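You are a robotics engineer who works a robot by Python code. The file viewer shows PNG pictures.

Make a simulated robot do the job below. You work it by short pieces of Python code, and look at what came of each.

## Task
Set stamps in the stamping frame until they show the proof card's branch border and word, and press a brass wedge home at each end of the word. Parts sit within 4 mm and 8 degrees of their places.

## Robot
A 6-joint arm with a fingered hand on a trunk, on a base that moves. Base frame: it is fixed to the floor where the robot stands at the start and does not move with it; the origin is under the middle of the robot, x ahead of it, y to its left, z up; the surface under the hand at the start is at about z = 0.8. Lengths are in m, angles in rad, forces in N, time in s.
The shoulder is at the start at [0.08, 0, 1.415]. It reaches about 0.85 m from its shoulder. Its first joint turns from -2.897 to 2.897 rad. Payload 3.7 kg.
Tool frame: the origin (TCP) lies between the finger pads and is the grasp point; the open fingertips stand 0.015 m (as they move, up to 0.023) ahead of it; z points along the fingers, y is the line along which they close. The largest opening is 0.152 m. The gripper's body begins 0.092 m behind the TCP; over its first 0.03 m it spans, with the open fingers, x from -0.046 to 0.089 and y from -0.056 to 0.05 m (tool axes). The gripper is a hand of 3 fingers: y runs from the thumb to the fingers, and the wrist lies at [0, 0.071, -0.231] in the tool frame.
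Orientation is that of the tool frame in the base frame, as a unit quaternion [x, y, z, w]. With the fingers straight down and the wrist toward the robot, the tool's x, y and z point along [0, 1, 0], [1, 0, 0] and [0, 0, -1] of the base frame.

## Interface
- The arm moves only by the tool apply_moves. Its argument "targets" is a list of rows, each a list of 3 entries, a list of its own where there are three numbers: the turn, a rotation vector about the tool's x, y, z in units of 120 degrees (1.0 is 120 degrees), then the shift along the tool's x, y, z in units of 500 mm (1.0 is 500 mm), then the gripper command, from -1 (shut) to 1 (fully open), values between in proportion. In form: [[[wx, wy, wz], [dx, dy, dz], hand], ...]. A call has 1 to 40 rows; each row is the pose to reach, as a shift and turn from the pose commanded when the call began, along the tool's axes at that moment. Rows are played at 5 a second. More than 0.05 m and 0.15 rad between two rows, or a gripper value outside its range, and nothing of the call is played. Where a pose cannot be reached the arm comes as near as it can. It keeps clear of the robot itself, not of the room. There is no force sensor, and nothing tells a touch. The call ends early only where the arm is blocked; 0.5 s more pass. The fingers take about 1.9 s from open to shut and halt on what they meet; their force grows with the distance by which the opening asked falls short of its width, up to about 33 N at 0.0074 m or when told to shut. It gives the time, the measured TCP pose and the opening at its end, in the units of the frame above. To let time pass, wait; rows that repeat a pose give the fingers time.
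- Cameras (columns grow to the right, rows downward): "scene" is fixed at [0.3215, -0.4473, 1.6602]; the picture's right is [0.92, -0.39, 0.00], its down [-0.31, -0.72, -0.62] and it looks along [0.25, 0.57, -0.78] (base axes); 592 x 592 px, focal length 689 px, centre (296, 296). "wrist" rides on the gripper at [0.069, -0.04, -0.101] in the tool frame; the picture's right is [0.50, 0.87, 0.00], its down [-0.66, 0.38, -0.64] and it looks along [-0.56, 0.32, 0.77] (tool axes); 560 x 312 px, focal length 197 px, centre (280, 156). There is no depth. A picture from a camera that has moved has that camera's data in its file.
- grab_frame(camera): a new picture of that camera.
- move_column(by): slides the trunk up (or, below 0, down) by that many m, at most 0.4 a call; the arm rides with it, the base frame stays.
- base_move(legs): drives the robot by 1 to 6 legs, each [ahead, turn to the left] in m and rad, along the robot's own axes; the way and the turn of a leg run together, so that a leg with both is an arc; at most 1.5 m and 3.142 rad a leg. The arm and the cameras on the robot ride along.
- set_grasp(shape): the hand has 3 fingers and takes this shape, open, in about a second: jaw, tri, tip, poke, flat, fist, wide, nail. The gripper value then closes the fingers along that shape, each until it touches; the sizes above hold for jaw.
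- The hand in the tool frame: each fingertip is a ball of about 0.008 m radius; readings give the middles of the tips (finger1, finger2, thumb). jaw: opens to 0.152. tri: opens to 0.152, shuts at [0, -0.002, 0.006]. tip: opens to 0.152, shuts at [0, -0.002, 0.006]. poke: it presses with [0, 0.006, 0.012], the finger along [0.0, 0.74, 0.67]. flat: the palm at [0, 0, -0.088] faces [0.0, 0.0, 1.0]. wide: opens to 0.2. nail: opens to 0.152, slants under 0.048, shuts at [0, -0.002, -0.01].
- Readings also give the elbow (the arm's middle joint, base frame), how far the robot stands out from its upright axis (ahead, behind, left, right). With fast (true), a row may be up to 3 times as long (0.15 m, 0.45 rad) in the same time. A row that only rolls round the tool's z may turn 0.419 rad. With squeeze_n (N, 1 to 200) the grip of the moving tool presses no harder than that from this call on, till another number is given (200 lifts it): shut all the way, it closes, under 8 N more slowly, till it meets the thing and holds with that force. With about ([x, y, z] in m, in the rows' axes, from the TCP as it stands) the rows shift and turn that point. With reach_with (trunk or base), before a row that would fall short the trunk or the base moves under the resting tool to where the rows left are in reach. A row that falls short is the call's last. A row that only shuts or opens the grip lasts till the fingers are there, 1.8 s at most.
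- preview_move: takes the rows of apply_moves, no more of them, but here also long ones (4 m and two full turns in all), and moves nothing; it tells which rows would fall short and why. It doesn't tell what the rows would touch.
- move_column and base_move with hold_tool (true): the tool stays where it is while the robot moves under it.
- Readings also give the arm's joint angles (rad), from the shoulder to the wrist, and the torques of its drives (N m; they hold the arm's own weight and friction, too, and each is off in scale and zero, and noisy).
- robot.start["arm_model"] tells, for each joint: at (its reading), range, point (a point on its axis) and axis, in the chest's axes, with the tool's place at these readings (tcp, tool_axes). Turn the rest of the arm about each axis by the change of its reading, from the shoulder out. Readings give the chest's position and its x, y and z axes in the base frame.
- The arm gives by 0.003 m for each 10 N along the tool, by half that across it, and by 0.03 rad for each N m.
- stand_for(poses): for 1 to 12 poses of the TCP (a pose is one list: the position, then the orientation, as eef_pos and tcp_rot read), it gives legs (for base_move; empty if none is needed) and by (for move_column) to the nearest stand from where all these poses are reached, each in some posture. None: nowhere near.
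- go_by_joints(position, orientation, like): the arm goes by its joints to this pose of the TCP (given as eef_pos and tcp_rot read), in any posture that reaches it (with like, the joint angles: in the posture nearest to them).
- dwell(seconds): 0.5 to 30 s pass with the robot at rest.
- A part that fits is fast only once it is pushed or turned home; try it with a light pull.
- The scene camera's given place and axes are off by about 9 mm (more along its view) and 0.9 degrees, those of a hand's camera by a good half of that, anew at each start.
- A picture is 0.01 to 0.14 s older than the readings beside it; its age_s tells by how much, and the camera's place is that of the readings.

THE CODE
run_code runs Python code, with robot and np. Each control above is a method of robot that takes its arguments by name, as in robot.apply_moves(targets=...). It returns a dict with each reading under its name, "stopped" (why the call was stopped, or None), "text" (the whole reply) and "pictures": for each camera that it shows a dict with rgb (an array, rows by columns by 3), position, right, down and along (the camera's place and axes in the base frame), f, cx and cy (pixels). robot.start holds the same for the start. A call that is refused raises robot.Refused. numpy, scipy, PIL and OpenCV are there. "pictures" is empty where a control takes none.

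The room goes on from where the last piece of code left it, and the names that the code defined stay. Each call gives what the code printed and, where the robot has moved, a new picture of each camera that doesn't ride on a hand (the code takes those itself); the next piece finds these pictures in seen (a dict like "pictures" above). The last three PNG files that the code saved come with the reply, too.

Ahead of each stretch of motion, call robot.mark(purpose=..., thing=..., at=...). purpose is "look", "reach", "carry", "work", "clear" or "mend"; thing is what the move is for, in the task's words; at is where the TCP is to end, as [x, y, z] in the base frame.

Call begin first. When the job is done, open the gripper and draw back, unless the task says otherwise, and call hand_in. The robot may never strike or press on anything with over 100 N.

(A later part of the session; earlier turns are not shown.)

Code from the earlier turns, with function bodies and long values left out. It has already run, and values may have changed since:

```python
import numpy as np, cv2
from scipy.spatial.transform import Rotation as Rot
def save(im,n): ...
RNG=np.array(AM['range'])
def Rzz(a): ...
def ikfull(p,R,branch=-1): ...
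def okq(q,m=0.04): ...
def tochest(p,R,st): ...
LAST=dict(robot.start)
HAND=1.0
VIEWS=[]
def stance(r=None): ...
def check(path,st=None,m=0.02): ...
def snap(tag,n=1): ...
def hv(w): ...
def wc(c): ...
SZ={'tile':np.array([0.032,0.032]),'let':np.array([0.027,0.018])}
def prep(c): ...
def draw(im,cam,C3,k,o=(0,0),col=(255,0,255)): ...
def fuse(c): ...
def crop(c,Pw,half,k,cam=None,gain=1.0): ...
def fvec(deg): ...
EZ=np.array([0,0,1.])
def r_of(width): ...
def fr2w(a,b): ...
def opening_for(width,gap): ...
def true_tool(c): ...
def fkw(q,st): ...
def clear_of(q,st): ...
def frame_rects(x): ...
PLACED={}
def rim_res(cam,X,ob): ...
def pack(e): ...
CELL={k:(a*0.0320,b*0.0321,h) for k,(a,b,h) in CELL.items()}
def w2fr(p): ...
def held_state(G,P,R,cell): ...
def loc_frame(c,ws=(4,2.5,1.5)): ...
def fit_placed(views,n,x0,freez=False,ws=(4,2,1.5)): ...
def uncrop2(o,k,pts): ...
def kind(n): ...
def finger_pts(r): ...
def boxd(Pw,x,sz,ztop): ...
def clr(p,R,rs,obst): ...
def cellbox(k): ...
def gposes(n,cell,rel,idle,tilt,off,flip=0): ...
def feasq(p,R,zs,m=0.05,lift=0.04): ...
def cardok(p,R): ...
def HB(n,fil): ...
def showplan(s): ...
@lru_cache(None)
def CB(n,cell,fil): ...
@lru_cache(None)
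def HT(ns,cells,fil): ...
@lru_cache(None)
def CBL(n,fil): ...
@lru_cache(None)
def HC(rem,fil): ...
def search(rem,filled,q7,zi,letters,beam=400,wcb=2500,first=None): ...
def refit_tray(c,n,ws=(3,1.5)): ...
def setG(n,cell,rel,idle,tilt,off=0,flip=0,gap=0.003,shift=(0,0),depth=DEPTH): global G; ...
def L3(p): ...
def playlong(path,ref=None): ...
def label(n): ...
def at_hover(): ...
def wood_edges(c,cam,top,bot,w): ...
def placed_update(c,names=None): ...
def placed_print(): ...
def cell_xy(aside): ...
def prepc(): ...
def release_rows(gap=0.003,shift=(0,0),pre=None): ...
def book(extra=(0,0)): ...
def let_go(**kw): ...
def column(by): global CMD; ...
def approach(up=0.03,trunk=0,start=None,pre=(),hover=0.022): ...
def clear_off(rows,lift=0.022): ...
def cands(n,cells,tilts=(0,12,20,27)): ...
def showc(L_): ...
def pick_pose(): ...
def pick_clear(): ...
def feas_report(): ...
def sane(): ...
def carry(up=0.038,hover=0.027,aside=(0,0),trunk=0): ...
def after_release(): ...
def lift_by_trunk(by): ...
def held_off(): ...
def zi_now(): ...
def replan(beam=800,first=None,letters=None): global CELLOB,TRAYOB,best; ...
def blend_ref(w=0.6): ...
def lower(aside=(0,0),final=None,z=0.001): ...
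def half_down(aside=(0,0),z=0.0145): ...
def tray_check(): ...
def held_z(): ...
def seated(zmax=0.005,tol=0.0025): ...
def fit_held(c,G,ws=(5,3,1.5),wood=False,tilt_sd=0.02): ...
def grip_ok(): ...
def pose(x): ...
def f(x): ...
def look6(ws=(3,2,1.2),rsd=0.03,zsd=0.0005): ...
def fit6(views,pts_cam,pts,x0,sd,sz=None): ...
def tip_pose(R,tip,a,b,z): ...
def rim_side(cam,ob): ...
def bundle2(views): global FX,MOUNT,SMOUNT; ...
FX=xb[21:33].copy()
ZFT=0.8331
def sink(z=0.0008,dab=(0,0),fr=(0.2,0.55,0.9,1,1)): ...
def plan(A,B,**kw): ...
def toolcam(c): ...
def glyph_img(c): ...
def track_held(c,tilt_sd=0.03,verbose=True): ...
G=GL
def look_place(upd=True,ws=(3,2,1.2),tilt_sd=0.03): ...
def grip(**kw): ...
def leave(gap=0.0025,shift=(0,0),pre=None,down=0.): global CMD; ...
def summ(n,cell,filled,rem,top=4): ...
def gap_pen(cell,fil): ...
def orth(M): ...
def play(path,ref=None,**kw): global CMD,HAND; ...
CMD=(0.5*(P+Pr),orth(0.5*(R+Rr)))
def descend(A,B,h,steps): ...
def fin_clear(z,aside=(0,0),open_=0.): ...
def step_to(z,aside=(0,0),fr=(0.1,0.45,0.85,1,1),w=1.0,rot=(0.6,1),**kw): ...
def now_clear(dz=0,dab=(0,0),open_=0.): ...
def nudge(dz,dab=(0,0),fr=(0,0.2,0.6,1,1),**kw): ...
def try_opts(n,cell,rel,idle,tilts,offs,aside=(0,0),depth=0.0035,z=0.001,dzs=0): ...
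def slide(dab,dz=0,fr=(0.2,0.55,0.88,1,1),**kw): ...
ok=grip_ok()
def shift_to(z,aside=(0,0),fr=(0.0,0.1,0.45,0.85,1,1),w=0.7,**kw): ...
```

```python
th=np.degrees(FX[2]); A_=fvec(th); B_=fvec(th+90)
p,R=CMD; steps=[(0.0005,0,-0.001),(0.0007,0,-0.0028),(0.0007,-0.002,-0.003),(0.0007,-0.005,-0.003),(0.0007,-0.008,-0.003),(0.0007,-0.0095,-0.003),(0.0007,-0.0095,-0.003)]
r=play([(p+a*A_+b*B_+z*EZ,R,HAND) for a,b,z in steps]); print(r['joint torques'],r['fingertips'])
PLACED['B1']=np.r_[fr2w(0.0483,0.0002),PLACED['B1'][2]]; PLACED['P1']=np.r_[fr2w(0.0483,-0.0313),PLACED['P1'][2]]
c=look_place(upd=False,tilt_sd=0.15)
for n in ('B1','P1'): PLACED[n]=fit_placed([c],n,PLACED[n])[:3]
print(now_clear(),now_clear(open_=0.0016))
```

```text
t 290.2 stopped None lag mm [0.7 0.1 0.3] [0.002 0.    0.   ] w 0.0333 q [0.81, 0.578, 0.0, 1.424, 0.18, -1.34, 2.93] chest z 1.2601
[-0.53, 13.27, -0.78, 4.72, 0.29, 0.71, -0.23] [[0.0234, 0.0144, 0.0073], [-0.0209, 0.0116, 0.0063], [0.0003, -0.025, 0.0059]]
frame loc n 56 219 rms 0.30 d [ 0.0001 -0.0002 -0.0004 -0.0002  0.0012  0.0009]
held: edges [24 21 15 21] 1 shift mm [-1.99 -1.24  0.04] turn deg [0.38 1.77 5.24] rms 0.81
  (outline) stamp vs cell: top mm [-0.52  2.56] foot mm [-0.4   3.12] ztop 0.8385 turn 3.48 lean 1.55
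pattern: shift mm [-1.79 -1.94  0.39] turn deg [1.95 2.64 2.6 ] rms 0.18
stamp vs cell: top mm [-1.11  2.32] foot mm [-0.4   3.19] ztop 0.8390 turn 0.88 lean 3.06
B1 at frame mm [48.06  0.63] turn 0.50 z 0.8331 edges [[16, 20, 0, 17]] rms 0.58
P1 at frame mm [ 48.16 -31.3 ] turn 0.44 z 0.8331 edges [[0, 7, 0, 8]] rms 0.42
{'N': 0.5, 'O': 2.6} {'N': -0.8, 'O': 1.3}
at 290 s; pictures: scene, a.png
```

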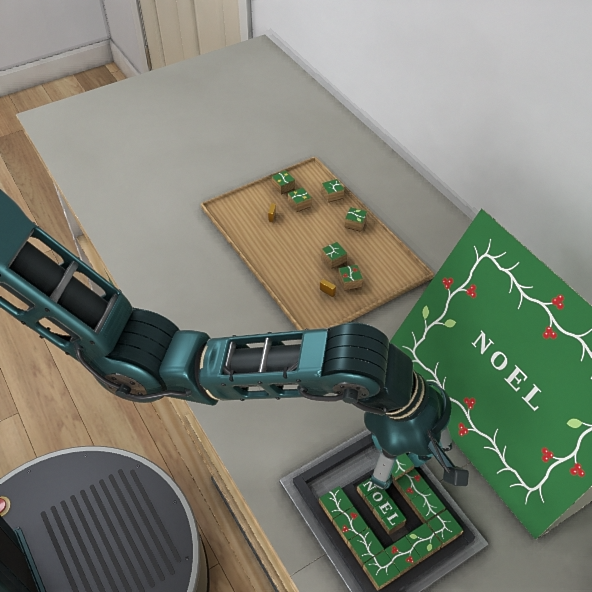

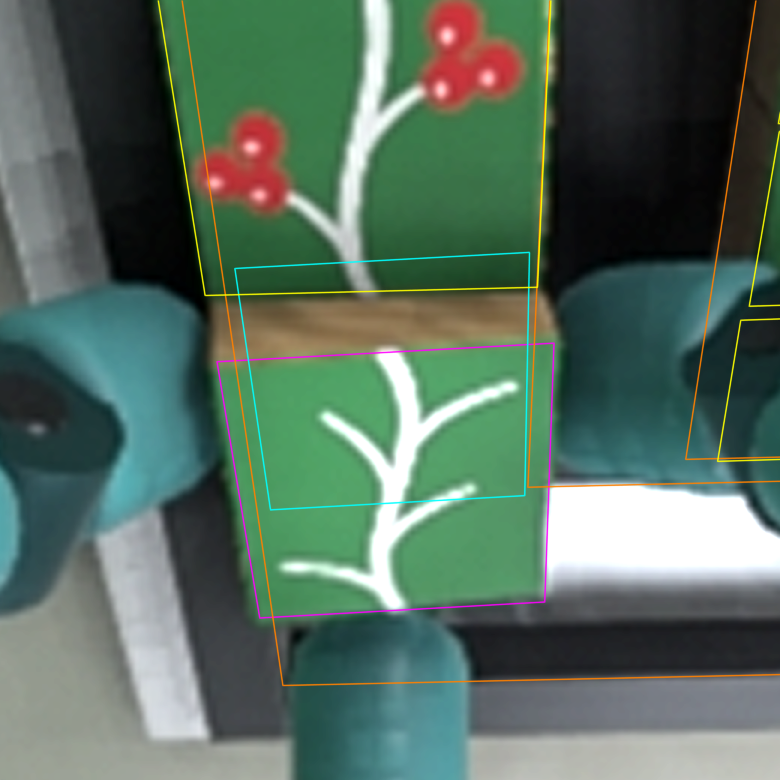

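```python
sc=dict(robot.grab_frame(camera='scene')['pictures']['scene'],scene=True); prep(sc)
for v in VIEWS[-3:]:
    x6,Cf6=fit6([v],None,None,np.r_[0.0474,0.0345,0.8395,np.radians([1.5,0,1.5])] if v is VIEWS[-1] else np.r_[0.047,0.041,0.841,np.radians([0,0,0.5])] if v is VIEWS[-2] else np.r_[0.0492,0.044,0.8453,np.radians([-3,0,0.3])],np.array([.003,.003,.004,.15,.15,.1]))
im,o=crop(c,Cf6(x6,-0.008).mean(0),60,8,gain=1.7); draw(im,wc(c),Cf6(x6),8,o); draw(im,wc(c),Cf6(x6,-0.02),8,o,(0,255,255)); save(im,'a.png')
im,o=crop(sc,Cf6(x6).mean(0),40,12,gain=1.3); save(im,'b.png')
```

```text
pose mm [49.2  44.19] z 0.8451 deg [-2.3 -0.6  0.1] [[21, 24, 21, 24]] rms 0.37
[(64.7, 59.8, 0.8446), (33.6, 59.7, 0.8443), (33.7, 28.6, 0.8455), (64.8, 28.7, 0.8458)]
[(65.0, 58.9, 0.8231), (33.9, 58.9, 0.8228), (33.9, 27.8, 0.824), (65.0, 27.8, 0.8244)]
pose mm [46.74 40.66] z 0.8415 deg [ 0.4 -6.3 -0.5] [[21, 24, 21, 24]] rms 0.41
[(62.3, 56.1, 0.8433), (31.4, 56.4, 0.8399), (31.2, 25.3, 0.8397), (62.1, 25.0, 0.8431)]
[(64.7, 56.2, 0.822), (33.8, 56.5, 0.8186), (33.5, 25.4, 0.8184), (64.4, 25.1, 0.8217)]
pose mm [46.73 32.77] z 0.8415 deg [-0.4 -7.2 -0.2] [[21, 24, 21, 24]] rms 0.37
[(62.2, 48.3, 0.8434), (31.4, 48.4, 0.8395), (31.2, 17.3, 0.8397), (62.1, 17.2, 0.8436)]
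[(64.9, 48.1, 0.8221), (34.1, 48.2, 0.8181), (33.9, 17.1, 0.8183), (64.8, 17.0, 0.8222)]
at 290 s; pictures: a.png, b.png
```

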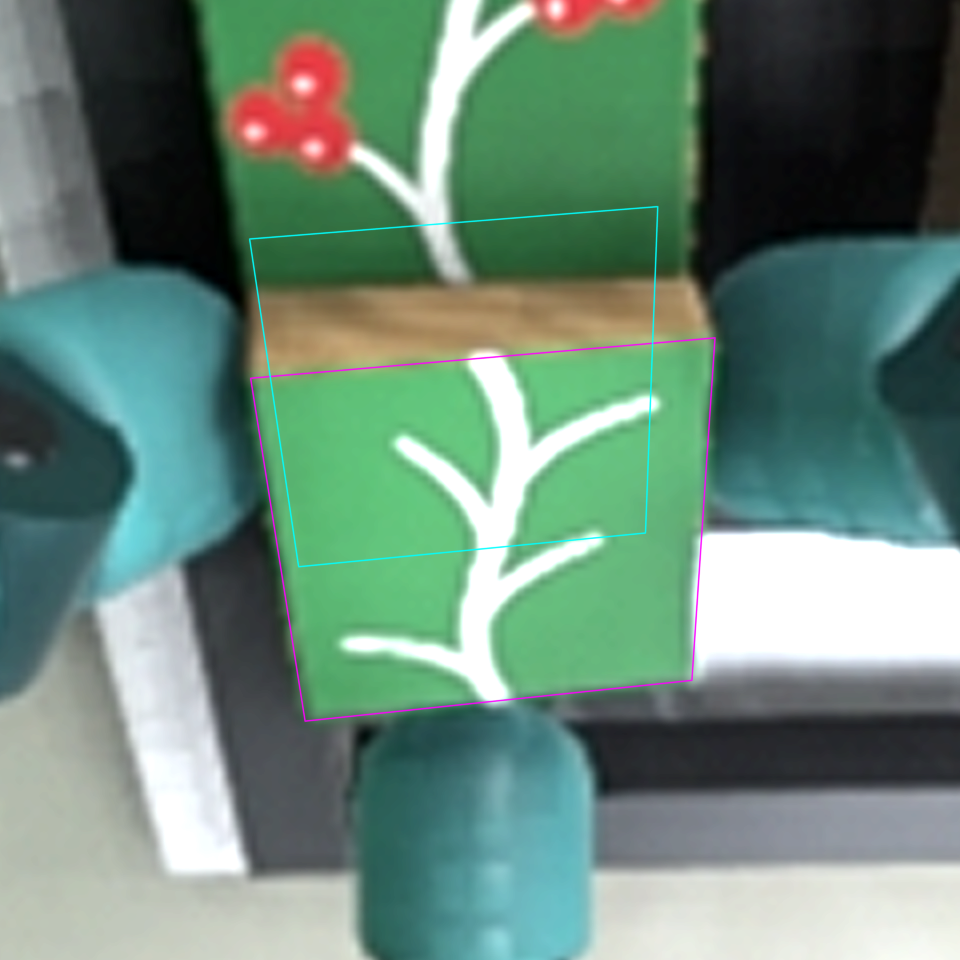

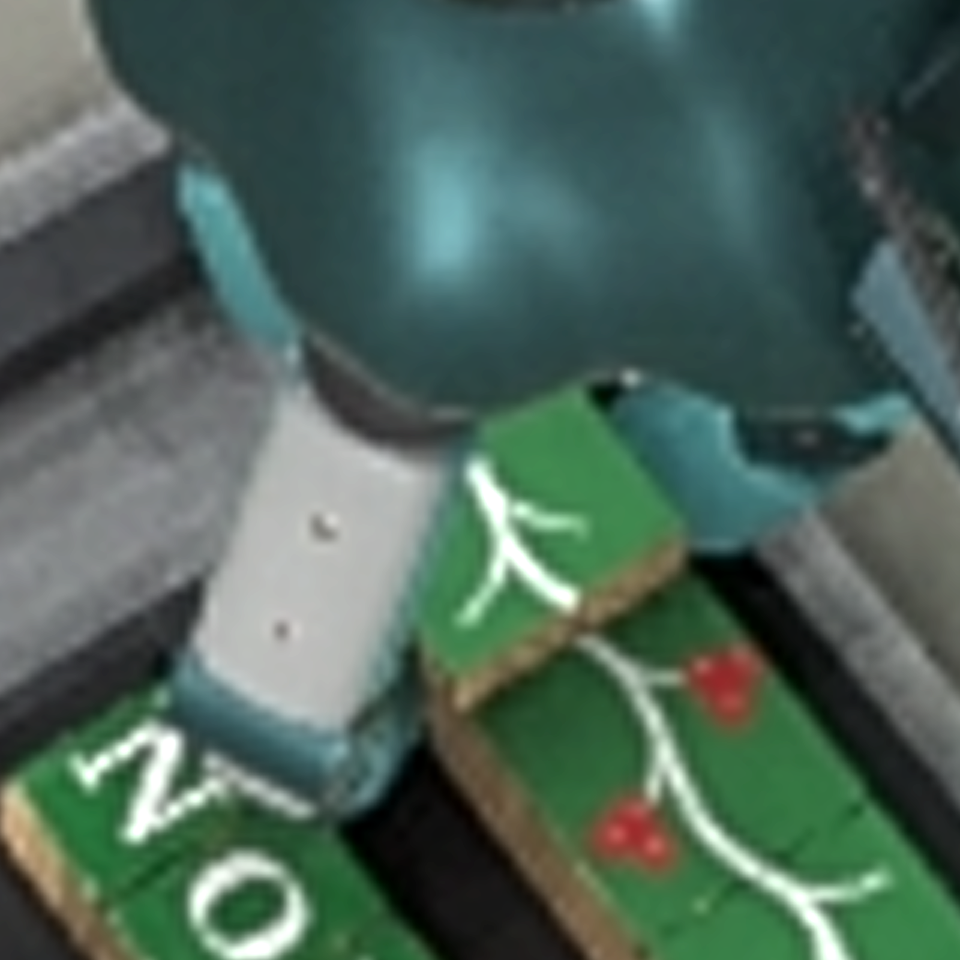

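```python
def set_H6(x,c):
    P,R=true_tool(c); Rw=Rzz(FX[2])@Rot.from_rotvec(x[3:]).as_matrix()@Rzz(np.radians(CELL[G['cell']][2]))
    G['H']=(R.T@(np.r_[fr2w(x[0],x[1]),x[2]]-P),R.T@Rw); G['ref']=(c,G['H'])
def x_of(c):
    P,R=true_tool(c); p_,R_=G['H']; pw=P+R@p_
    return np.r_[w2fr(pw),pw[2],Rot.from_matrix(Rzz(-FX[2])@R@R_@Rzz(-np.radians(CELL[G['cell']][2]))).as_rotvec()]
set_H6(x6,c); held_state(G,*true_tool(c),'T1')
def pose_for(x):
    Rw=Rzz(FX[2])@Rot.from_rotvec(x[3:]).as_matrix()@Rzz(np.radians(CELL[G['cell']][2])); p_,R_=G['H']; R=Rw@R_.T
    return np.r_[fr2w(x[0],x[1]),x[2]]-R@p_,R
ob={n:(x,SZ[kind(n)]+0.0004,ZFT) for n,x in PLACED.items()}
for x in (x6,np.r_[0.0476,0.0330,0.8430,0,np.radians(-1),0],np.r_[0.0476,0.0325,0.839,0,np.radians(-1),0]):
    p,R=pose_for(x); q=ikfull(*tochest(p,R,stance()))
    print([(*(w2fr(w)*1e3).round(1).tolist(),round(float(w[2]),4)) for w in p+np.array(LAST['fingertips'])@R.T],okq(q,0.02),q.round(2),np.round(clear_of(q,stance())[:3],3),{k:round(v*1e3,1) for k,v in clr(p,R,(r_of(0.031),),ob).items() if v<0.003})
```

```text
stamp vs cell: top mm [-1.17  0.47] foot mm [1.47 0.34] ztop 0.8415 turn -0.26 lean 7.23
[(24.6, 28.6, 0.8325), (50.1, 64.8, 0.8347), (70.3, 27.7, 0.8339)] True [ 0.81  0.58  0.    1.43  0.18 -1.34  2.93] [0.065 0.795 0.993] {'N': 0.5, 'O': 2.6}
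[(24.7, 28.7, 0.8363), (50.1, 65.1, 0.836), (70.2, 28.1, 0.8328)] True [ 0.77  0.64  0.    1.33  0.1  -1.39  2.94] [0.059 0.797 1.008] {}
[(24.7, 28.2, 0.8323), (50.1, 64.6, 0.832), (70.2, 27.6, 0.8288)] True [ 0.77  0.64  0.    1.32  0.1  -1.38  2.94] [0.057 0.793 1.008] {'N': 1.2}
at 290 s; pictures: none, as the robot has not moved
```

```python
def look_free(x0=None,sd=(.002,.002,.002,.08,.08,.05),k=8):
    c=fuse(snap(G['n']+' place6',2)); P,R=loc_frame(c); x0=x_of(c) if x0 is None else x0
    x,Cf=fit6([c],None,None,x0,np.array(sd),sz=SZ[kind(G['n'])]); set_H6(x,c); held_state(G,P,R,G['cell'])
    print('tips',[(*(w2fr(w)*1e3).round(1).tolist(),round(float(w[2]),4)) for w in P+np.array(LAST['fingertips'])@R.T])
    im,o=crop(c,Cf(x,-0.012).mean(0),55,k,gain=1.6); draw(im,wc(c),Cf(x),k,o); draw(im,wc(c),Cf(x,-0.02),k,o,(0,255,255))
    for C_ in frame_rects(FX)[:3]: draw(im,wc(c),C_,k,o,(255,128,0))
    save(im,'a.png'); return c,x
robot.mark(purpose='mend',thing=label('P3'),at=L3(pose_for(np.r_[0.0476,0.033,0.841,0,0,0])[0]))
xs=[np.r_[0.0467,0.0333,0.8432,0,np.radians(-6),0],np.r_[0.0471,0.0333,0.8438,0,np.radians(-3),0],np.r_[0.0477,0.0333,0.8438,0,np.radians(-0.6),0]]
path=[(*pose_for(x),HAND) for x in xs]; path+=[path[-1]]*2
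r=play(path,ref=blend_ref(0.7)); c,x=look_free()
```

```text
t 291.3 stopped None lag mm [0.2 0.5 1.1] [-0.001  0.001 -0.002] w 0.0333 q [0.771, 0.651, 0.0, 1.323, 0.096, -1.4, 2.939] chest z 1.2601
frame loc n 47 182 rms 0.29 d [ 0.0002  0.0003  0.0003 -0.0007  0.0014 -0.0001]
pose mm [48.85 33.81] z 0.8447 deg [-1.6  0.2 -0. ] [[21, 24, 21, 24]] rms 0.41
[(64.4, 49.4, 0.8443), (33.3, 49.4, 0.8444), (33.3, 18.3, 0.8452), (64.4, 18.3, 0.8451)]
[(64.3, 48.8, 0.8228), (33.2, 48.8, 0.8229), (33.2, 17.7, 0.8237), (64.3, 17.7, 0.8236)]
stamp vs cell: top mm [0.95 1.51] foot mm [0.88 0.93] ztop 0.8447 turn -0.02 lean 1.61
tips [(25.5, 29.5, 0.8384), (50.8, 65.9, 0.838), (71.6, 28.7, 0.835)]
at 291 s; pictures: scene, a.png
```

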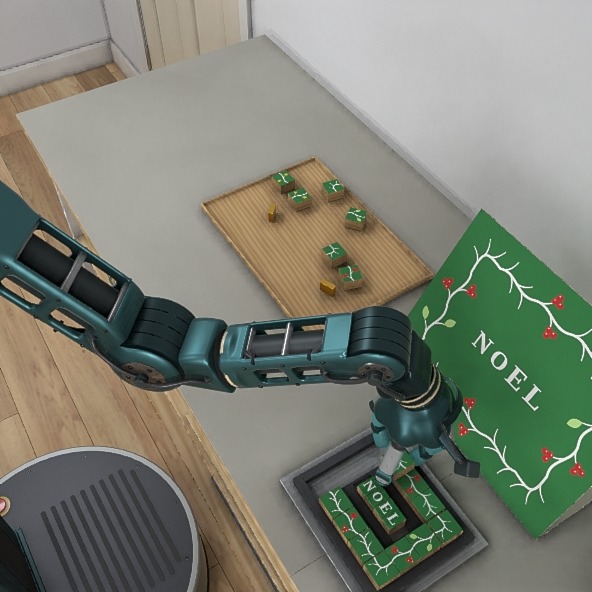

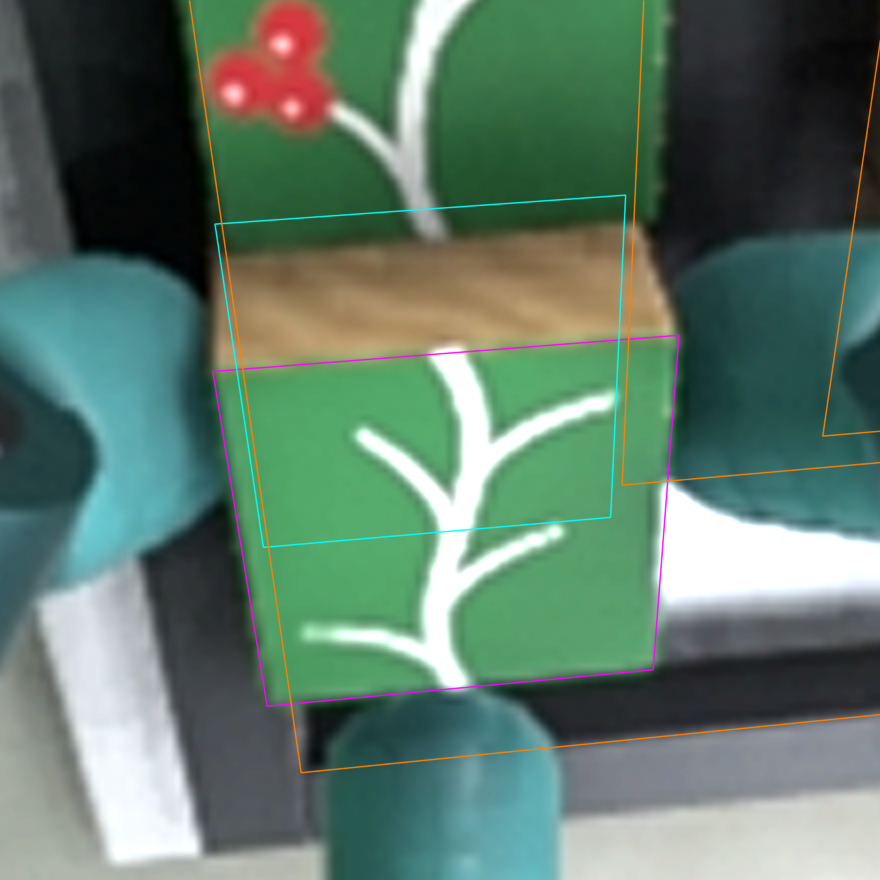

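```python
def trim(dab,dz=0,fr=(0.7,1,1)):
    th=np.degrees(FX[2]); d=dab[0]*fvec(th)+dab[1]*fvec(th+90)+dz*EZ
    return play([(CMD[0]+s*d,CMD[1],HAND) for s in fr])
r=trim((-0.0011,-0.0008)); c,x=look_free()
```

```text
t 292.0 stopped None lag mm [0.1 0.3 0.5] [ 0.001 -0.001 -0.001] w 0.0333 q [0.775, 0.651, 0.0, 1.319, 0.099, -1.398, 2.936] chest z 1.2602
frame loc n 49 188 rms 0.29 d [-0.0002 -0.0001  0.      0.0005  0.0008  0.0002]
pose mm [47.65 32.41] z 0.8443 deg [-0.1 -0.4 -0.5] [[21, 24, 21, 24]] rms 0.42
[(63.3, 47.8, 0.8444), (32.3, 48.1, 0.8441), (32.0, 17.0, 0.8442), (63.1, 16.7, 0.8444)]
[(63.5, 47.8, 0.8229), (32.4, 48.1, 0.8226), (32.1, 17.0, 0.8227), (63.2, 16.7, 0.8229)]
stamp vs cell: top mm [-0.25  0.11] foot mm [-0.09  0.06] ztop 0.8443 turn -0.55 lean 0.45
tips [(24.2, 28.2, 0.8379), (49.6, 64.7, 0.8375), (70.4, 27.4, 0.8345)]
at 292 s; pictures: scene, a.png
```

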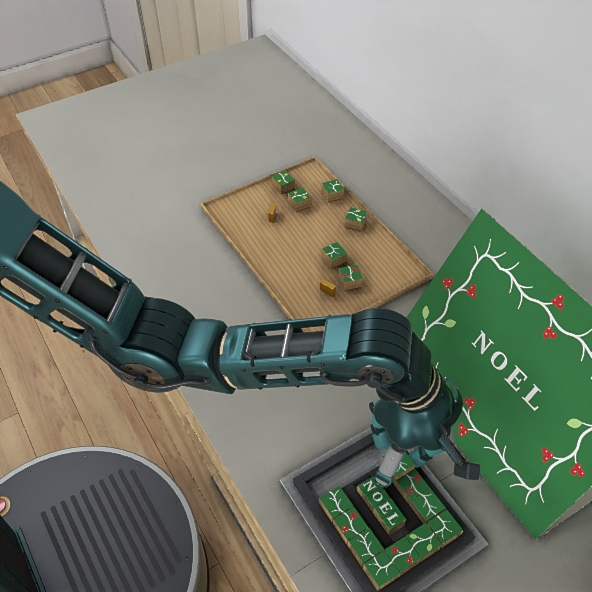

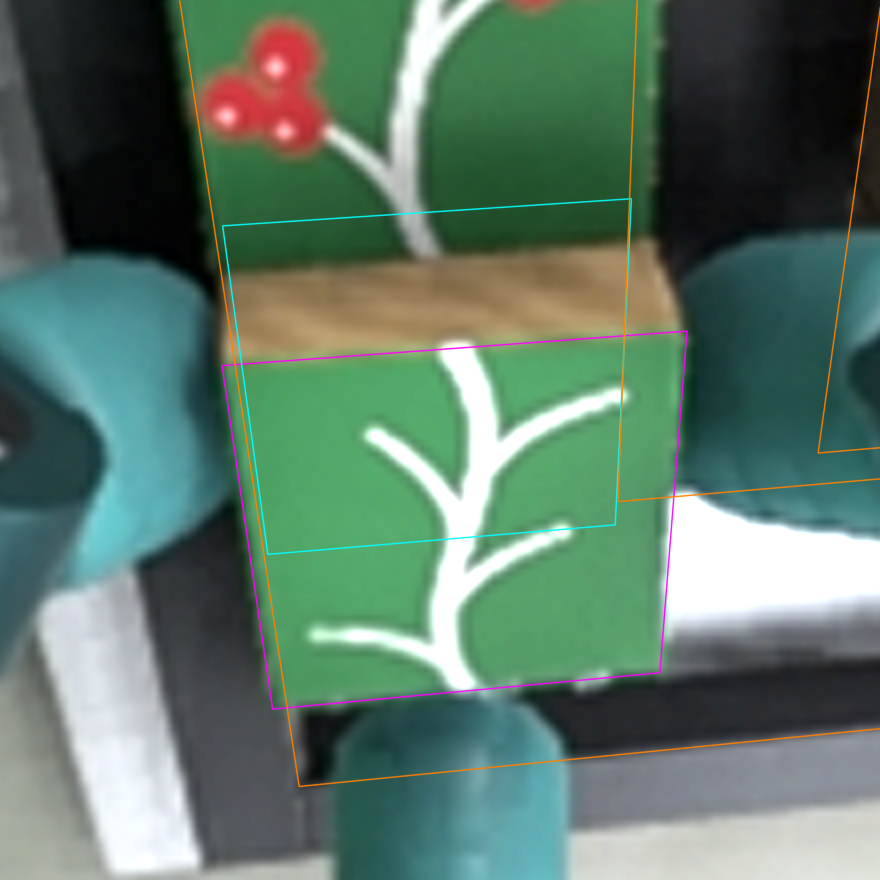

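```python
r=trim((0.0001,0),-0.0042,fr=(0.3,0.75,1,1)); print(r['joint torques'],r['fingertips']); c,x=look_free()
```

```text
t 292.9 stopped None lag mm [ 2.1 -1.   1.9] [ 0.008 -0.001 -0.001] w 0.0336 q [0.775, 0.646, 0.0, 1.316, 0.099, -1.382, 2.934] chest z 1.261
[-0.06, 11.14, -0.79, 3.21, 0.04, -0.03, -0.23] [[0.0234, 0.0144, 0.0073], [-0.0209, 0.0116, 0.0063], [-0.0001, -0.0249, 0.0062]]
frame loc n 49 175 rms 0.30 d [ 0.0006  0.0001 -0.0001 -0.0006  0.0023  0.001 ]
pose mm [47.79 31.89] z 0.8420 deg [-0.4 -0.7 -0.1] [[21, 24, 21, 24]] rms 0.37
[(63.4, 47.4, 0.8421), (32.3, 47.5, 0.8416), (32.2, 16.4, 0.8419), (63.3, 16.3, 0.8423)]
[(63.7, 47.3, 0.8206), (32.6, 47.3, 0.8201), (32.5, 16.2, 0.8204), (63.6, 16.2, 0.8208)]
stamp vs cell: top mm [-0.11 -0.41] foot mm [ 0.17 -0.54] ztop 0.8420 turn -0.14 lean 0.84
tips [(24.6, 27.6, 0.8354), (50.0, 64.0, 0.835), (70.3, 27.4, 0.8315)]
at 293 s; pictures: scene, a.png
```

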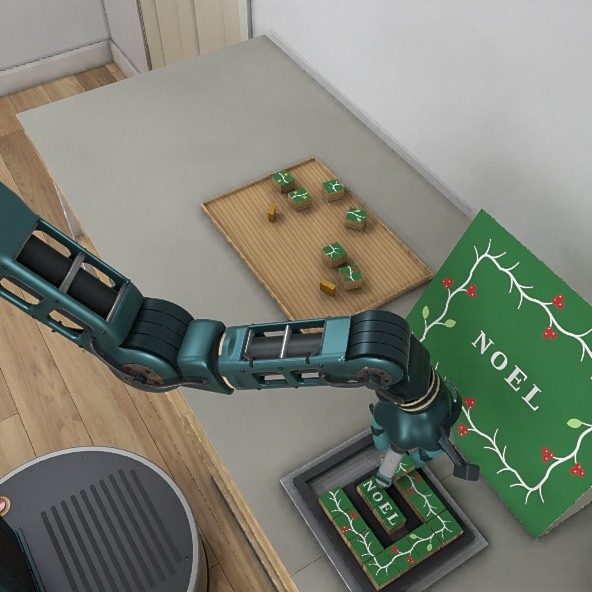

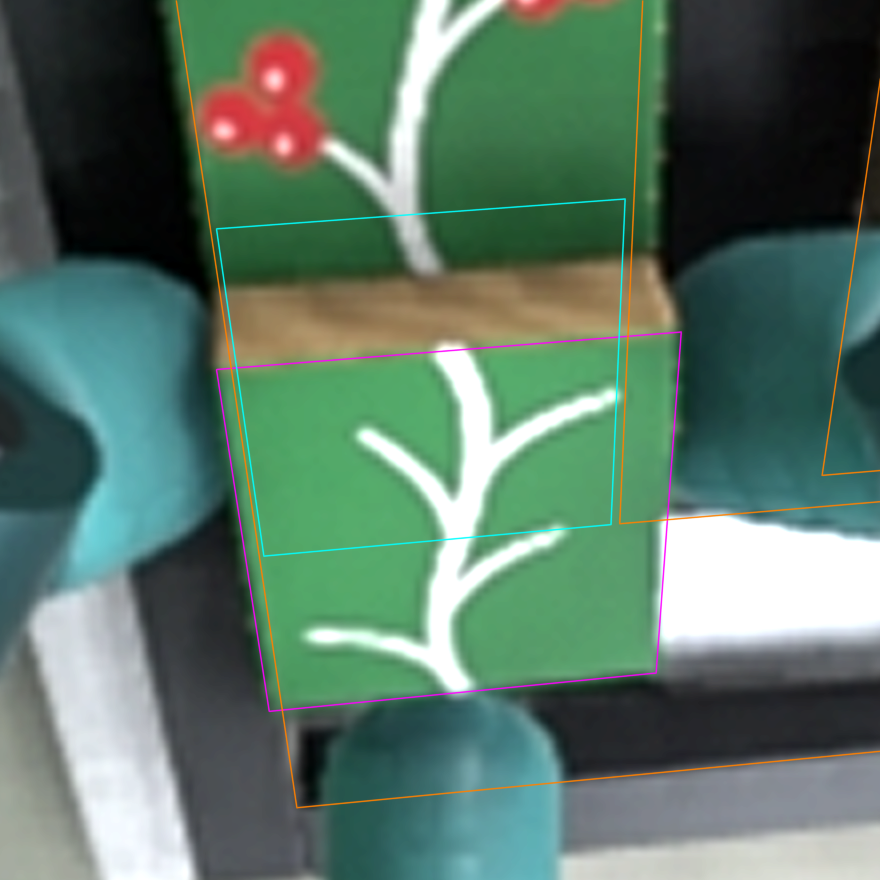

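```python
p,R=CMD; p=p+0.001*EZ; ho=hv(opening_for(0.031,0.0018))
robot.mark(purpose='clear',thing=label('P3'),at=L3(p+0.019*EZ))
book()
r=play([(p,R,HAND),(p,R,ho),(p,R,ho)]+[(p+z*EZ,R,ho) for z in(0.004,0.011,0.016)]); print(r['joint torques'],r['fingertips'])
c=after_release()
x6,Cf6=fit6([c],None,None,np.r_[w2fr(PLACED['P3']),ZFT,0,0,0],np.array([.002,.002,.004,.15,.15,.05]))
```

```text
t 295.0 stopped None lag mm [-0.7  0.3 -0.8] [ 0.    -0.002 -0.004] w 0.0419 q [0.777, 0.661, 0.0, 1.347, 0.098, -1.433, 2.937] chest z 1.2608
[-0.49, 14.94, -0.3, 4.43, 0.08, 0.35, -0.18] [[0.0263, 0.0149, 0.0072], [-0.0246, 0.0147, 0.0062], [0.0011, -0.0297, 0.0062]]
frame loc n 54 216 rms 0.29 d [-0.0002 -0.0001 -0.0001  0.0004  0.0006  0.0013]
P3 at frame mm [47.41 31.28] turn 0.37 z 0.8331 edges [[5, 14, 0, 20]] rms 0.35
placed: N(0.4,1.9,0.5) O(-0.1,1.4,0.4) C2(0.0,0.4,0.1) E(0.2,1.6,-0.0) C4(0.2,0.4,-0.1) B3(-0.5,0.5,0.2) F2(-0.9,0.3,0.1) L(0.1,2.0,0.0) B1(0.2,0.6,0.4) B4(-0.1,0.4,0.1) P2(0.5,0.3,0.1) P1(0.2,1.0,0.5) P4(-0.2,-0.4,0.4) P3(-0.5,-1.0,0.4)
pose mm [47.39 31.11] z 0.8331 deg [0.9 0.3 0.3] [[21, 24, 1, 24]] rms 0.32
[(62.9, 46.7, 0.8333), (31.8, 46.6, 0.8334), (31.9, 15.5, 0.8329), (63.0, 15.6, 0.8328)]
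[(62.8, 47.1, 0.8118), (31.7, 46.9, 0.8119), (31.8, 15.8, 0.8114), (62.9, 16.0, 0.8113)]
at 295 s; pictures: scene, b.png
```

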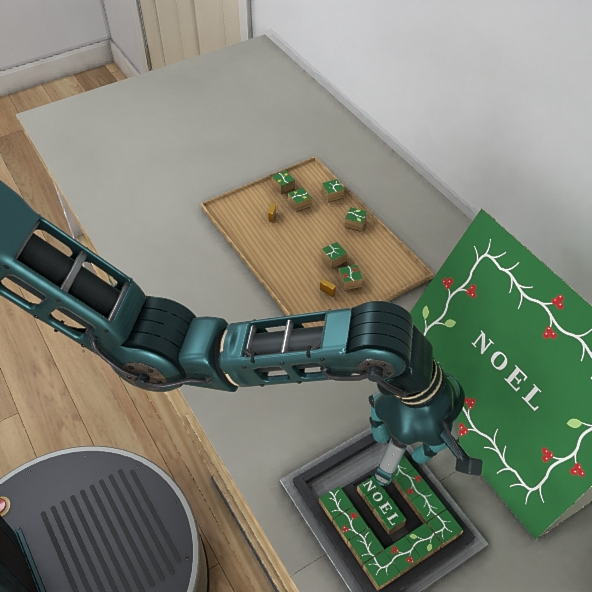

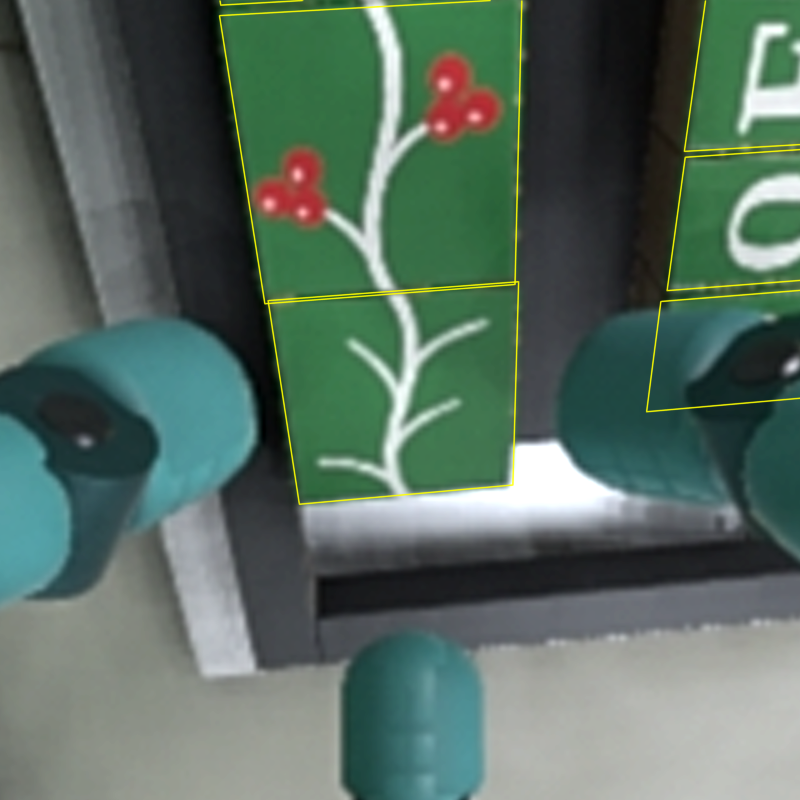

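```python
PLACED['B1']=fit_placed([c],'B1',np.r_[fr2w(0.0481,-0.0003),PLACED['B1'][2]],ws=(2,1.5))[:3]
replan(300); tray_check()
try_opts('C3','BL',180,'th',(18,22,26),(0,),aside=(0.002,0.0))
try_opts('C1','TL',270,'th',(18,22,26),(0,),aside=(-0.002,0.0))
print(CELL['BL'],CELL['TL'])
```

```text
B1 at frame mm [48.07 -0.23] turn 0.44 z 0.8331 edges [[1, 20, 0, 17]] rms 0.53
cost 86.6
C3 -> BL  flip   0 rel 180 idle th tilt 20 off  0  q7 1.5 -> -2.2 trunk 1.26 1.26  clear 4.0 2.2
F1 -> L2  flip   0 rel   0 idle th tilt  0 off -4  q7 -2.1 -> 2.4 trunk 1.18 1.18  clear 4.0 0.4
C1 -> TL  flip   0 rel 270 idle f1 tilt 20 off  0  q7 1.3 -> 1.9 trunk 1.18 1.18  clear 4.0 2.2
B2 -> L1  flip   0 rel 180 idle f1 tilt 20 off -4  q7 2.8 -> -2.8 trunk 1.28 1.28  clear 4.0 -0.7
W1 -> wL  flip   0 rel 270 idle th tilt 12 off  0  q7 -2.1 -> -2.3 trunk 1.28 1.28  clear 4.0 -4.0
W2 -> wR  flip   0 rel 270 idle f1 tilt 12 off  0  q7 -2.6 -> 1.7 trunk 1.28 1.28  clear 4.0 -4.0
not fully seen in place: {}
C3 BL 180 th t 18 o 0 [True, True, True, True] [np.float64(1.42), np.float64(-2.34)] {} {'P4': 1.6}
C3 BL 180 th t 22 o 0 [True, True, True, True] [np.float64(1.34), np.float64(-2.29)] {} {}
C3 BL 180 th t 26 o 0 [False, True, True, True] [None, np.float64(-2.24)] {} {}
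C1 TL 270 th t 18 o 0 [True, True, True, True] [np.float64(-2.48), np.float64(-2.16)] {} {'P3': 1.6}
C1 TL 270 th t 22 o 0 [True, True, True, True] [np.float64(-2.43), np.float64(-2.12)] {} {}
C1 TL 270 th t 26 o 0 [True, True, True, True] [np.float64(-2.37), np.float64(-2.07)] {} {}
(np.float64(-0.0482), np.float64(0.0646), 90) (np.float64(0.0482), np.float64(0.0646), 0)
at 295 s; pictures: none, as the robot has not moved
```

```python
setG('C3','BL',180,'th',21,depth=0.0036); feas_report()
c=approach(up=0.008); print(sane(),pick_clear())
```

```text
pick 0 ([0.28, 0.93, 0.0, 0.55, 1.04, -1.74, 1.36], True, [0.037, 0.792, 1.085])
pick 0.04 ([0.28, 0.89, 0.0, 0.78, 1.07, -1.84, 1.54], True, [0.053, 0.832, 1.074])
place 0 ([0.61, 0.22, 0.0, 1.86, -0.83, -1.38, -2.31], True, [0.144, 0.798, 0.935])
place 0.04 ([0.61, 0.27, 0.0, 1.95, -0.82, -1.47, -2.42], True, [0.164, 0.838, 0.941])
tray {} frame {'P4': 2.9}
plan rows 20 card 0.044 low(mid) 0.831 elbow 1.012 bad [] qend [ 0.28  0.9   0.    0.69  1.06 -1.8   1.47]
t 299.4 stopped None lag mm [-2.7 -1.1  0.1] [ 0.003 -0.005  0.002] w 0.0441 q [0.288, 0.894, 0.0, 0.705, 1.061, -1.812, 1.475] chest z 1.2613
localize n 76 rms 0.31 d [ 0.     -0.0002 -0.0004  0.0002 -0.0001 -0.0009]
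C3 refit mm [0.2  0.03] deg -0.09 edges [18 17 18  3] rms 0.39
hover offset mm [-1.8 -0.7 21.8] rot [ 0.0039  0.0055 -0.0004]
True {}
at 299 s; pictures: scene, a.png
```

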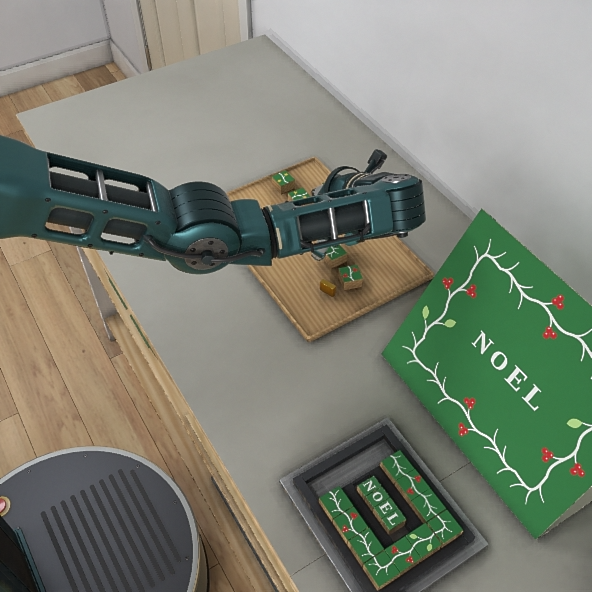

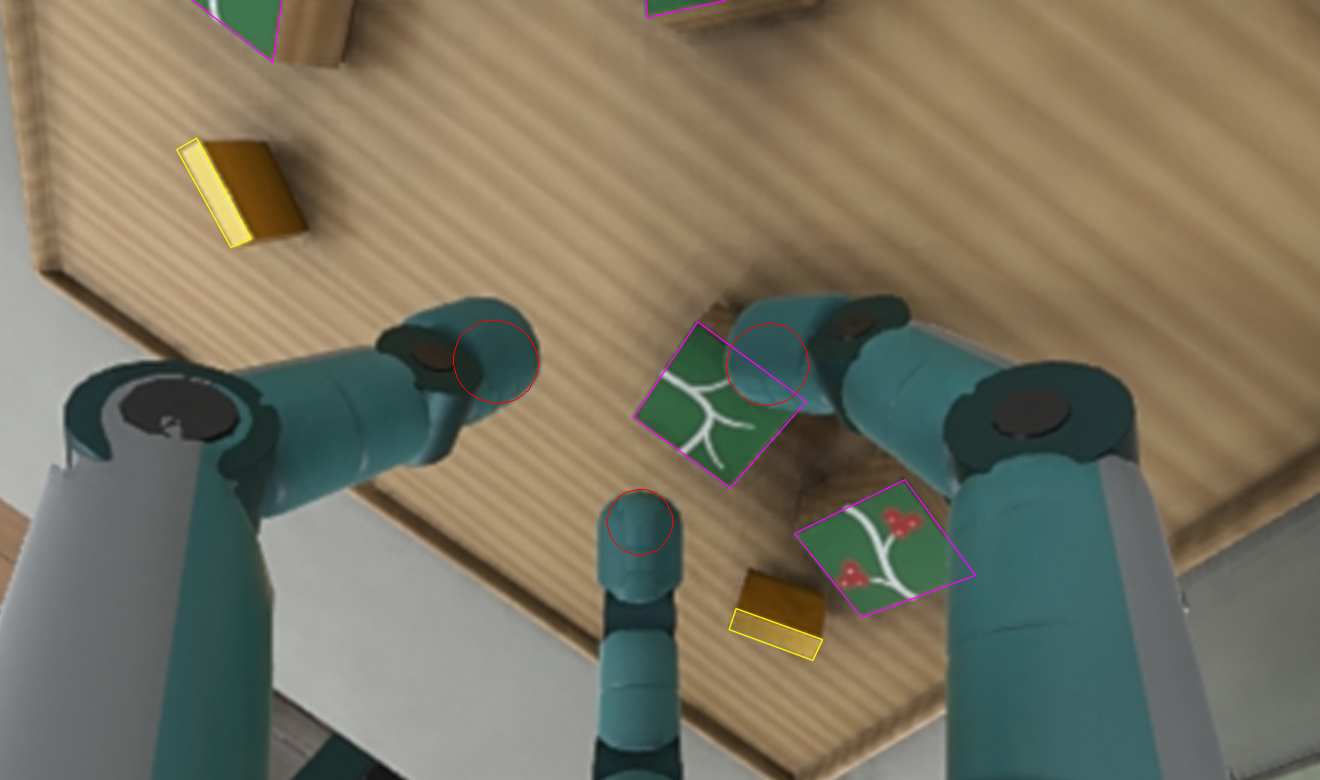

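```python
def blend_ref(w=0.4):
    P,R=true_tool(VIEWS[-1]); return CMD[0]+w*(P-CMD[0]),CMD[1]@Rot.from_rotvec(w*Rot.from_matrix(CMD[1].T@R).as_rotvec()).as_matrix()
c=grip(squeeze_n=14)
ok=grip_ok(); print(ok)
if ok: c=carry(hover=0.026,aside=(0.003,0.001))
```

```text
t 301.8 stopped None lag mm [-0.3  1.  -0.6] [ 0.002  0.001 -0.   ] w 0.0358 q [0.284, 0.92, 0.0, 0.555, 1.035, -1.74, 1.36] chest z 1.265
localize n 39 rms 0.32 d [-0.0002  0.0002 -0.0002 -0.0004 -0.0001 -0.0008]
grip err mm [-0.5  0.5  0.5] [ 0.0008 -0.0024  0.0004] tips [[0.0224, 0.0128, 0.0064], [-0.0232, 0.013, 0.0058], [0.0007, -0.0267, 0.0059]]
held: edges [12 21 21 24] 0 shift mm [-0.86 -0.79 -0.02] turn deg [ 0.06 -0.06  0.04] rms 0.34
True
plan rows 34 card 0.038 low(mid) 0.831 elbow 0.943 bad [] qend [ 0.61  0.25  0.    1.89 -0.83 -1.43 -2.36]
t 309.3 stopped None lag mm [-1.3 -0.5  0.9] [-0.001  0.002  0.003] w 0.0354 q [0.613, 0.253, 0.0, 1.897, -0.826, -1.429, -2.363] chest z 1.265
frame loc n 31 262 rms 0.29 d [-0.0004 -0.0002  0.0008 -0.0005 -0.0002 -0.0005]
held: edges [11 11 21 24] 4 shift mm [-0.51 -0.06 -0.03] turn deg [0.38 1.26 1.35] rms 0.37
  (outline) stamp vs cell: top mm [ 3.03 -0.01] foot mm [ 2.87 -0.47] ztop 0.8594 turn 1.20 lean 1.31
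pattern: shift mm [-0.25 -0.21 -0.08] turn deg [0.34 1.9  0.85] rms 0.13
stamp vs cell: top mm [3.18 0.28] foot mm [ 3.04 -0.41] ztop 0.8594 turn 0.70 lean 1.92
placed: N(0.1,1.8,0.6) O(-0.1,1.4,0.4) C2(0.1,0.4,0.1) E(0.2,1.6,-0.0) C4(0.6,0.4,-0.2) B3(-0.5,0.4,0.3) F2(-0.9,0.4,0.0) L(0.3,1.9,0.0) B1(0.2,-0.2,0.4) B4(-0.1,0.4,0.1) P2(0.7,0.2,0.1) P1(0.2,1.0,0.5) P4(-0.1,-0.5,0.2) P3(-0.4,-0.8,0.3)
at 309 s; pictures: scene, b.png, a.png
```

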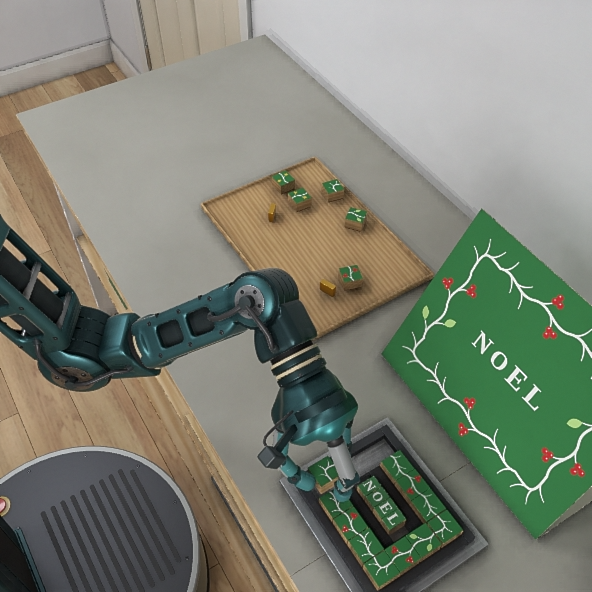

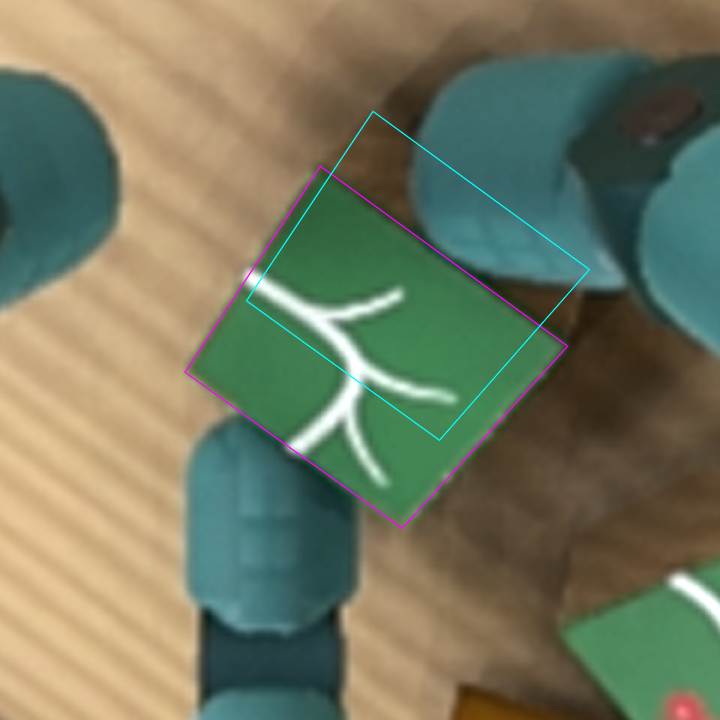

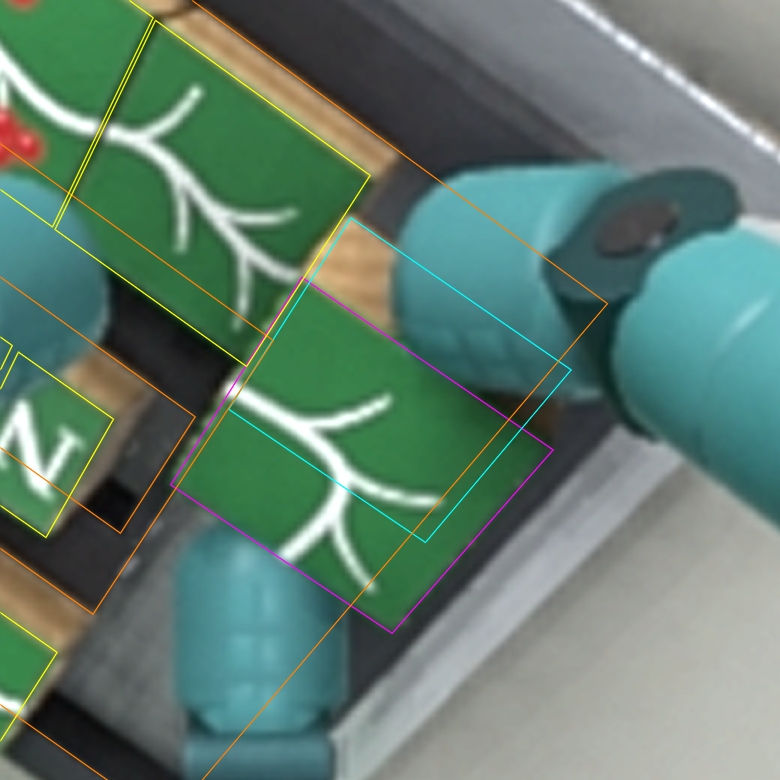

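```python
c=step_to(0.0128,aside=(0.002,0.0),fr=(0.05,0.3,0.7,0.95,1),w=0.3)
```

```text
t 310.6 stopped None lag mm [ 0.4  0.4 -0.3] [-0.003  0.001 -0.004] w 0.0356 q [0.628, 0.248, 0.0, 1.868, -0.799, -1.424, -2.34] chest z 1.265
frame loc n 45 273 rms 0.21 d [-0.0002  0.0002 -0.0002  0.0007 -0.0009 -0.0016]
held: edges [11 21 21 24] 4 shift mm [-0.25  0.11 -0.13] turn deg [0.23 2.43 0.42] rms 0.41
  (outline) stamp vs cell: top mm [1.27 0.87] foot mm [1.25 0.7 ] ztop 0.8458 turn -0.19 lean 0.45
pattern: shift mm [-0.16  0.05 -0.06] turn deg [0.34 2.01 0.21] rms 0.12
stamp vs cell: top mm [1.34 0.93] foot mm [1.28 0.92] ztop 0.8459 turn -0.40 lean 0.17
at 311 s; pictures: scene, a.png
```

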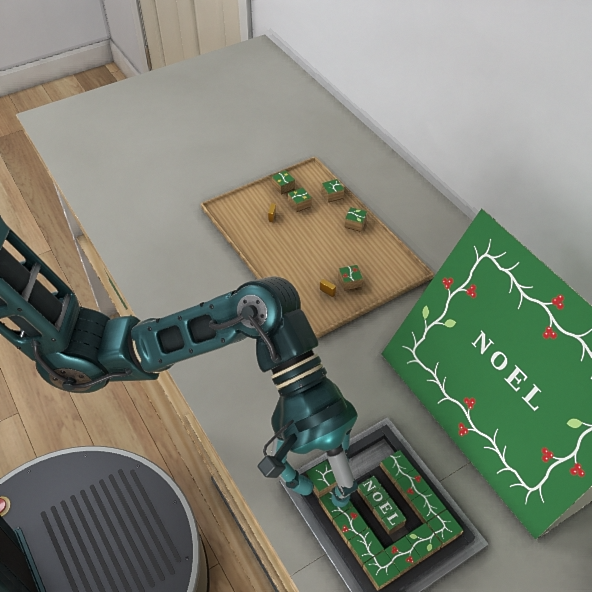

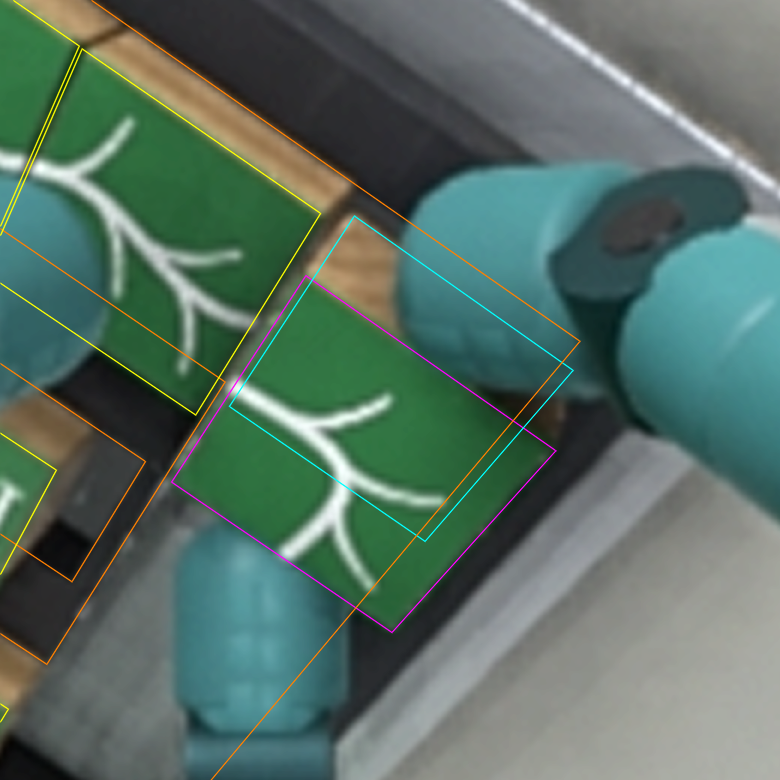

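```python
def align(aside,tol,n=2,**kw):
    for i in range(n+1):
        e=held_off()-aside
        if np.all(np.abs(e)<=tol): return True
        if i==n: return False
        d=np.where(np.abs(e)>0.5*np.array(tol),-e,0); print('trim',(d*1e3).round(2)); trim(d); look_place(upd=False,**kw)
ok=align((0.0015,-0.0007),(0.0009,0.0004)); print(ok)
if ok: c=sink(z=0.0008,fr=(0.15,0.4,0.7,0.95,1))
```

```text
trim [ 0.   -1.62]
t 311.3 stopped None lag mm [ 2.2 -0.3  0.3] [-0.002 -0.001 -0.003] w 0.0356 q [0.63, 0.253, 0.0, 1.859, -0.798, -1.421, -2.342] chest z 1.265
frame loc n 50 277 rms 0.21 d [ 0.0003  0.0001  0.0002  0.      0.0001 -0.0008]
held: edges [11  8 21 24] 5 shift mm [-0.32  0.16 -0.01] turn deg [0.28 0.87 0.69] rms 0.40
  (outline) stamp vs cell: top mm [ 2.59 -1.44] foot mm [ 2.57 -1.04] ztop 0.8465 turn 0.09 lean 1.09
pattern: shift mm [-0.15  0.05 -0.05] turn deg [0.3  1.45 0.16] rms 0.12
stamp vs cell: top mm [ 2.7  -1.24] foot mm [ 2.67 -1.06] ztop 0.8465 turn -0.44 lean 0.52
trim [-1.17  0.36]
t 312.0 stopped None lag mm [ 0.1 -0.1  0.5] [-0.002 -0.001 -0.002] w 0.0356 q [0.632, 0.25, 0.0, 1.866, -0.798, -1.422, -2.342] chest z 1.265
frame loc n 51 275 rms 0.22 d [ 0.0006 -0.0001  0.      0.0009  0.0009 -0.0012]
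held: edges [11  8 21 24] 4 shift mm [-0.34  0.22  0.  ] turn deg [0.31 1.66 0.65] rms 0.38
  (outline) stamp vs cell: top mm [ 1.36 -0.82] foot mm [ 1.31 -0.7 ] ztop 0.8466 turn 0.07 lean 0.33
pattern: shift mm [-0.16  0.05 -0.06] turn deg [0.32 2.03 0.19] rms 0.12
stamp vs cell: top mm [ 1.52 -0.62] foot mm [ 1.47 -0.64] ztop 0.8465 turn -0.39 lean 0.14
True
t 313.3 stopped None lag mm [-0.3  0.8 -0.5] [-0.001  0.001 -0.002] w 0.0362 q [0.632, 0.237, 0.0, 1.833, -0.803, -1.389, -2.313] chest z 1.2653
torques [-0.2, 8.72, -0.71, 3.54, -0.14, 0.35, -0.16] tips [[0.022, 0.0132, 0.0054], [-0.0232, 0.013, 0.0058], [0.0007, -0.0267, 0.0059]]
frame loc n 55 275 rms 0.24 d [-0.0002  0.0001 -0.0004  0.0013 -0.0014 -0.0015]
held: edges [10  1 21 24] 3 shift mm [-0.03 -0.08 -0.04] turn deg [ 0.31  2.13 -0.23] rms 0.65
  (outline) stamp vs cell: top mm [ 1.02 -0.7 ] foot mm [ 0.95 -0.79] ztop 0.8341 turn -0.86 lean 0.30
pattern: shift mm [-0.05 -0.68 -0.17] turn deg [ 1.4   2.42 -0.16] rms 0.13
stamp vs cell: top mm [ 1.67 -0.7 ] foot mm [ 1.21 -0.89] ztop 0.8340 turn -0.77 lean 1.37
at 313 s; pictures: scene, a.png
```

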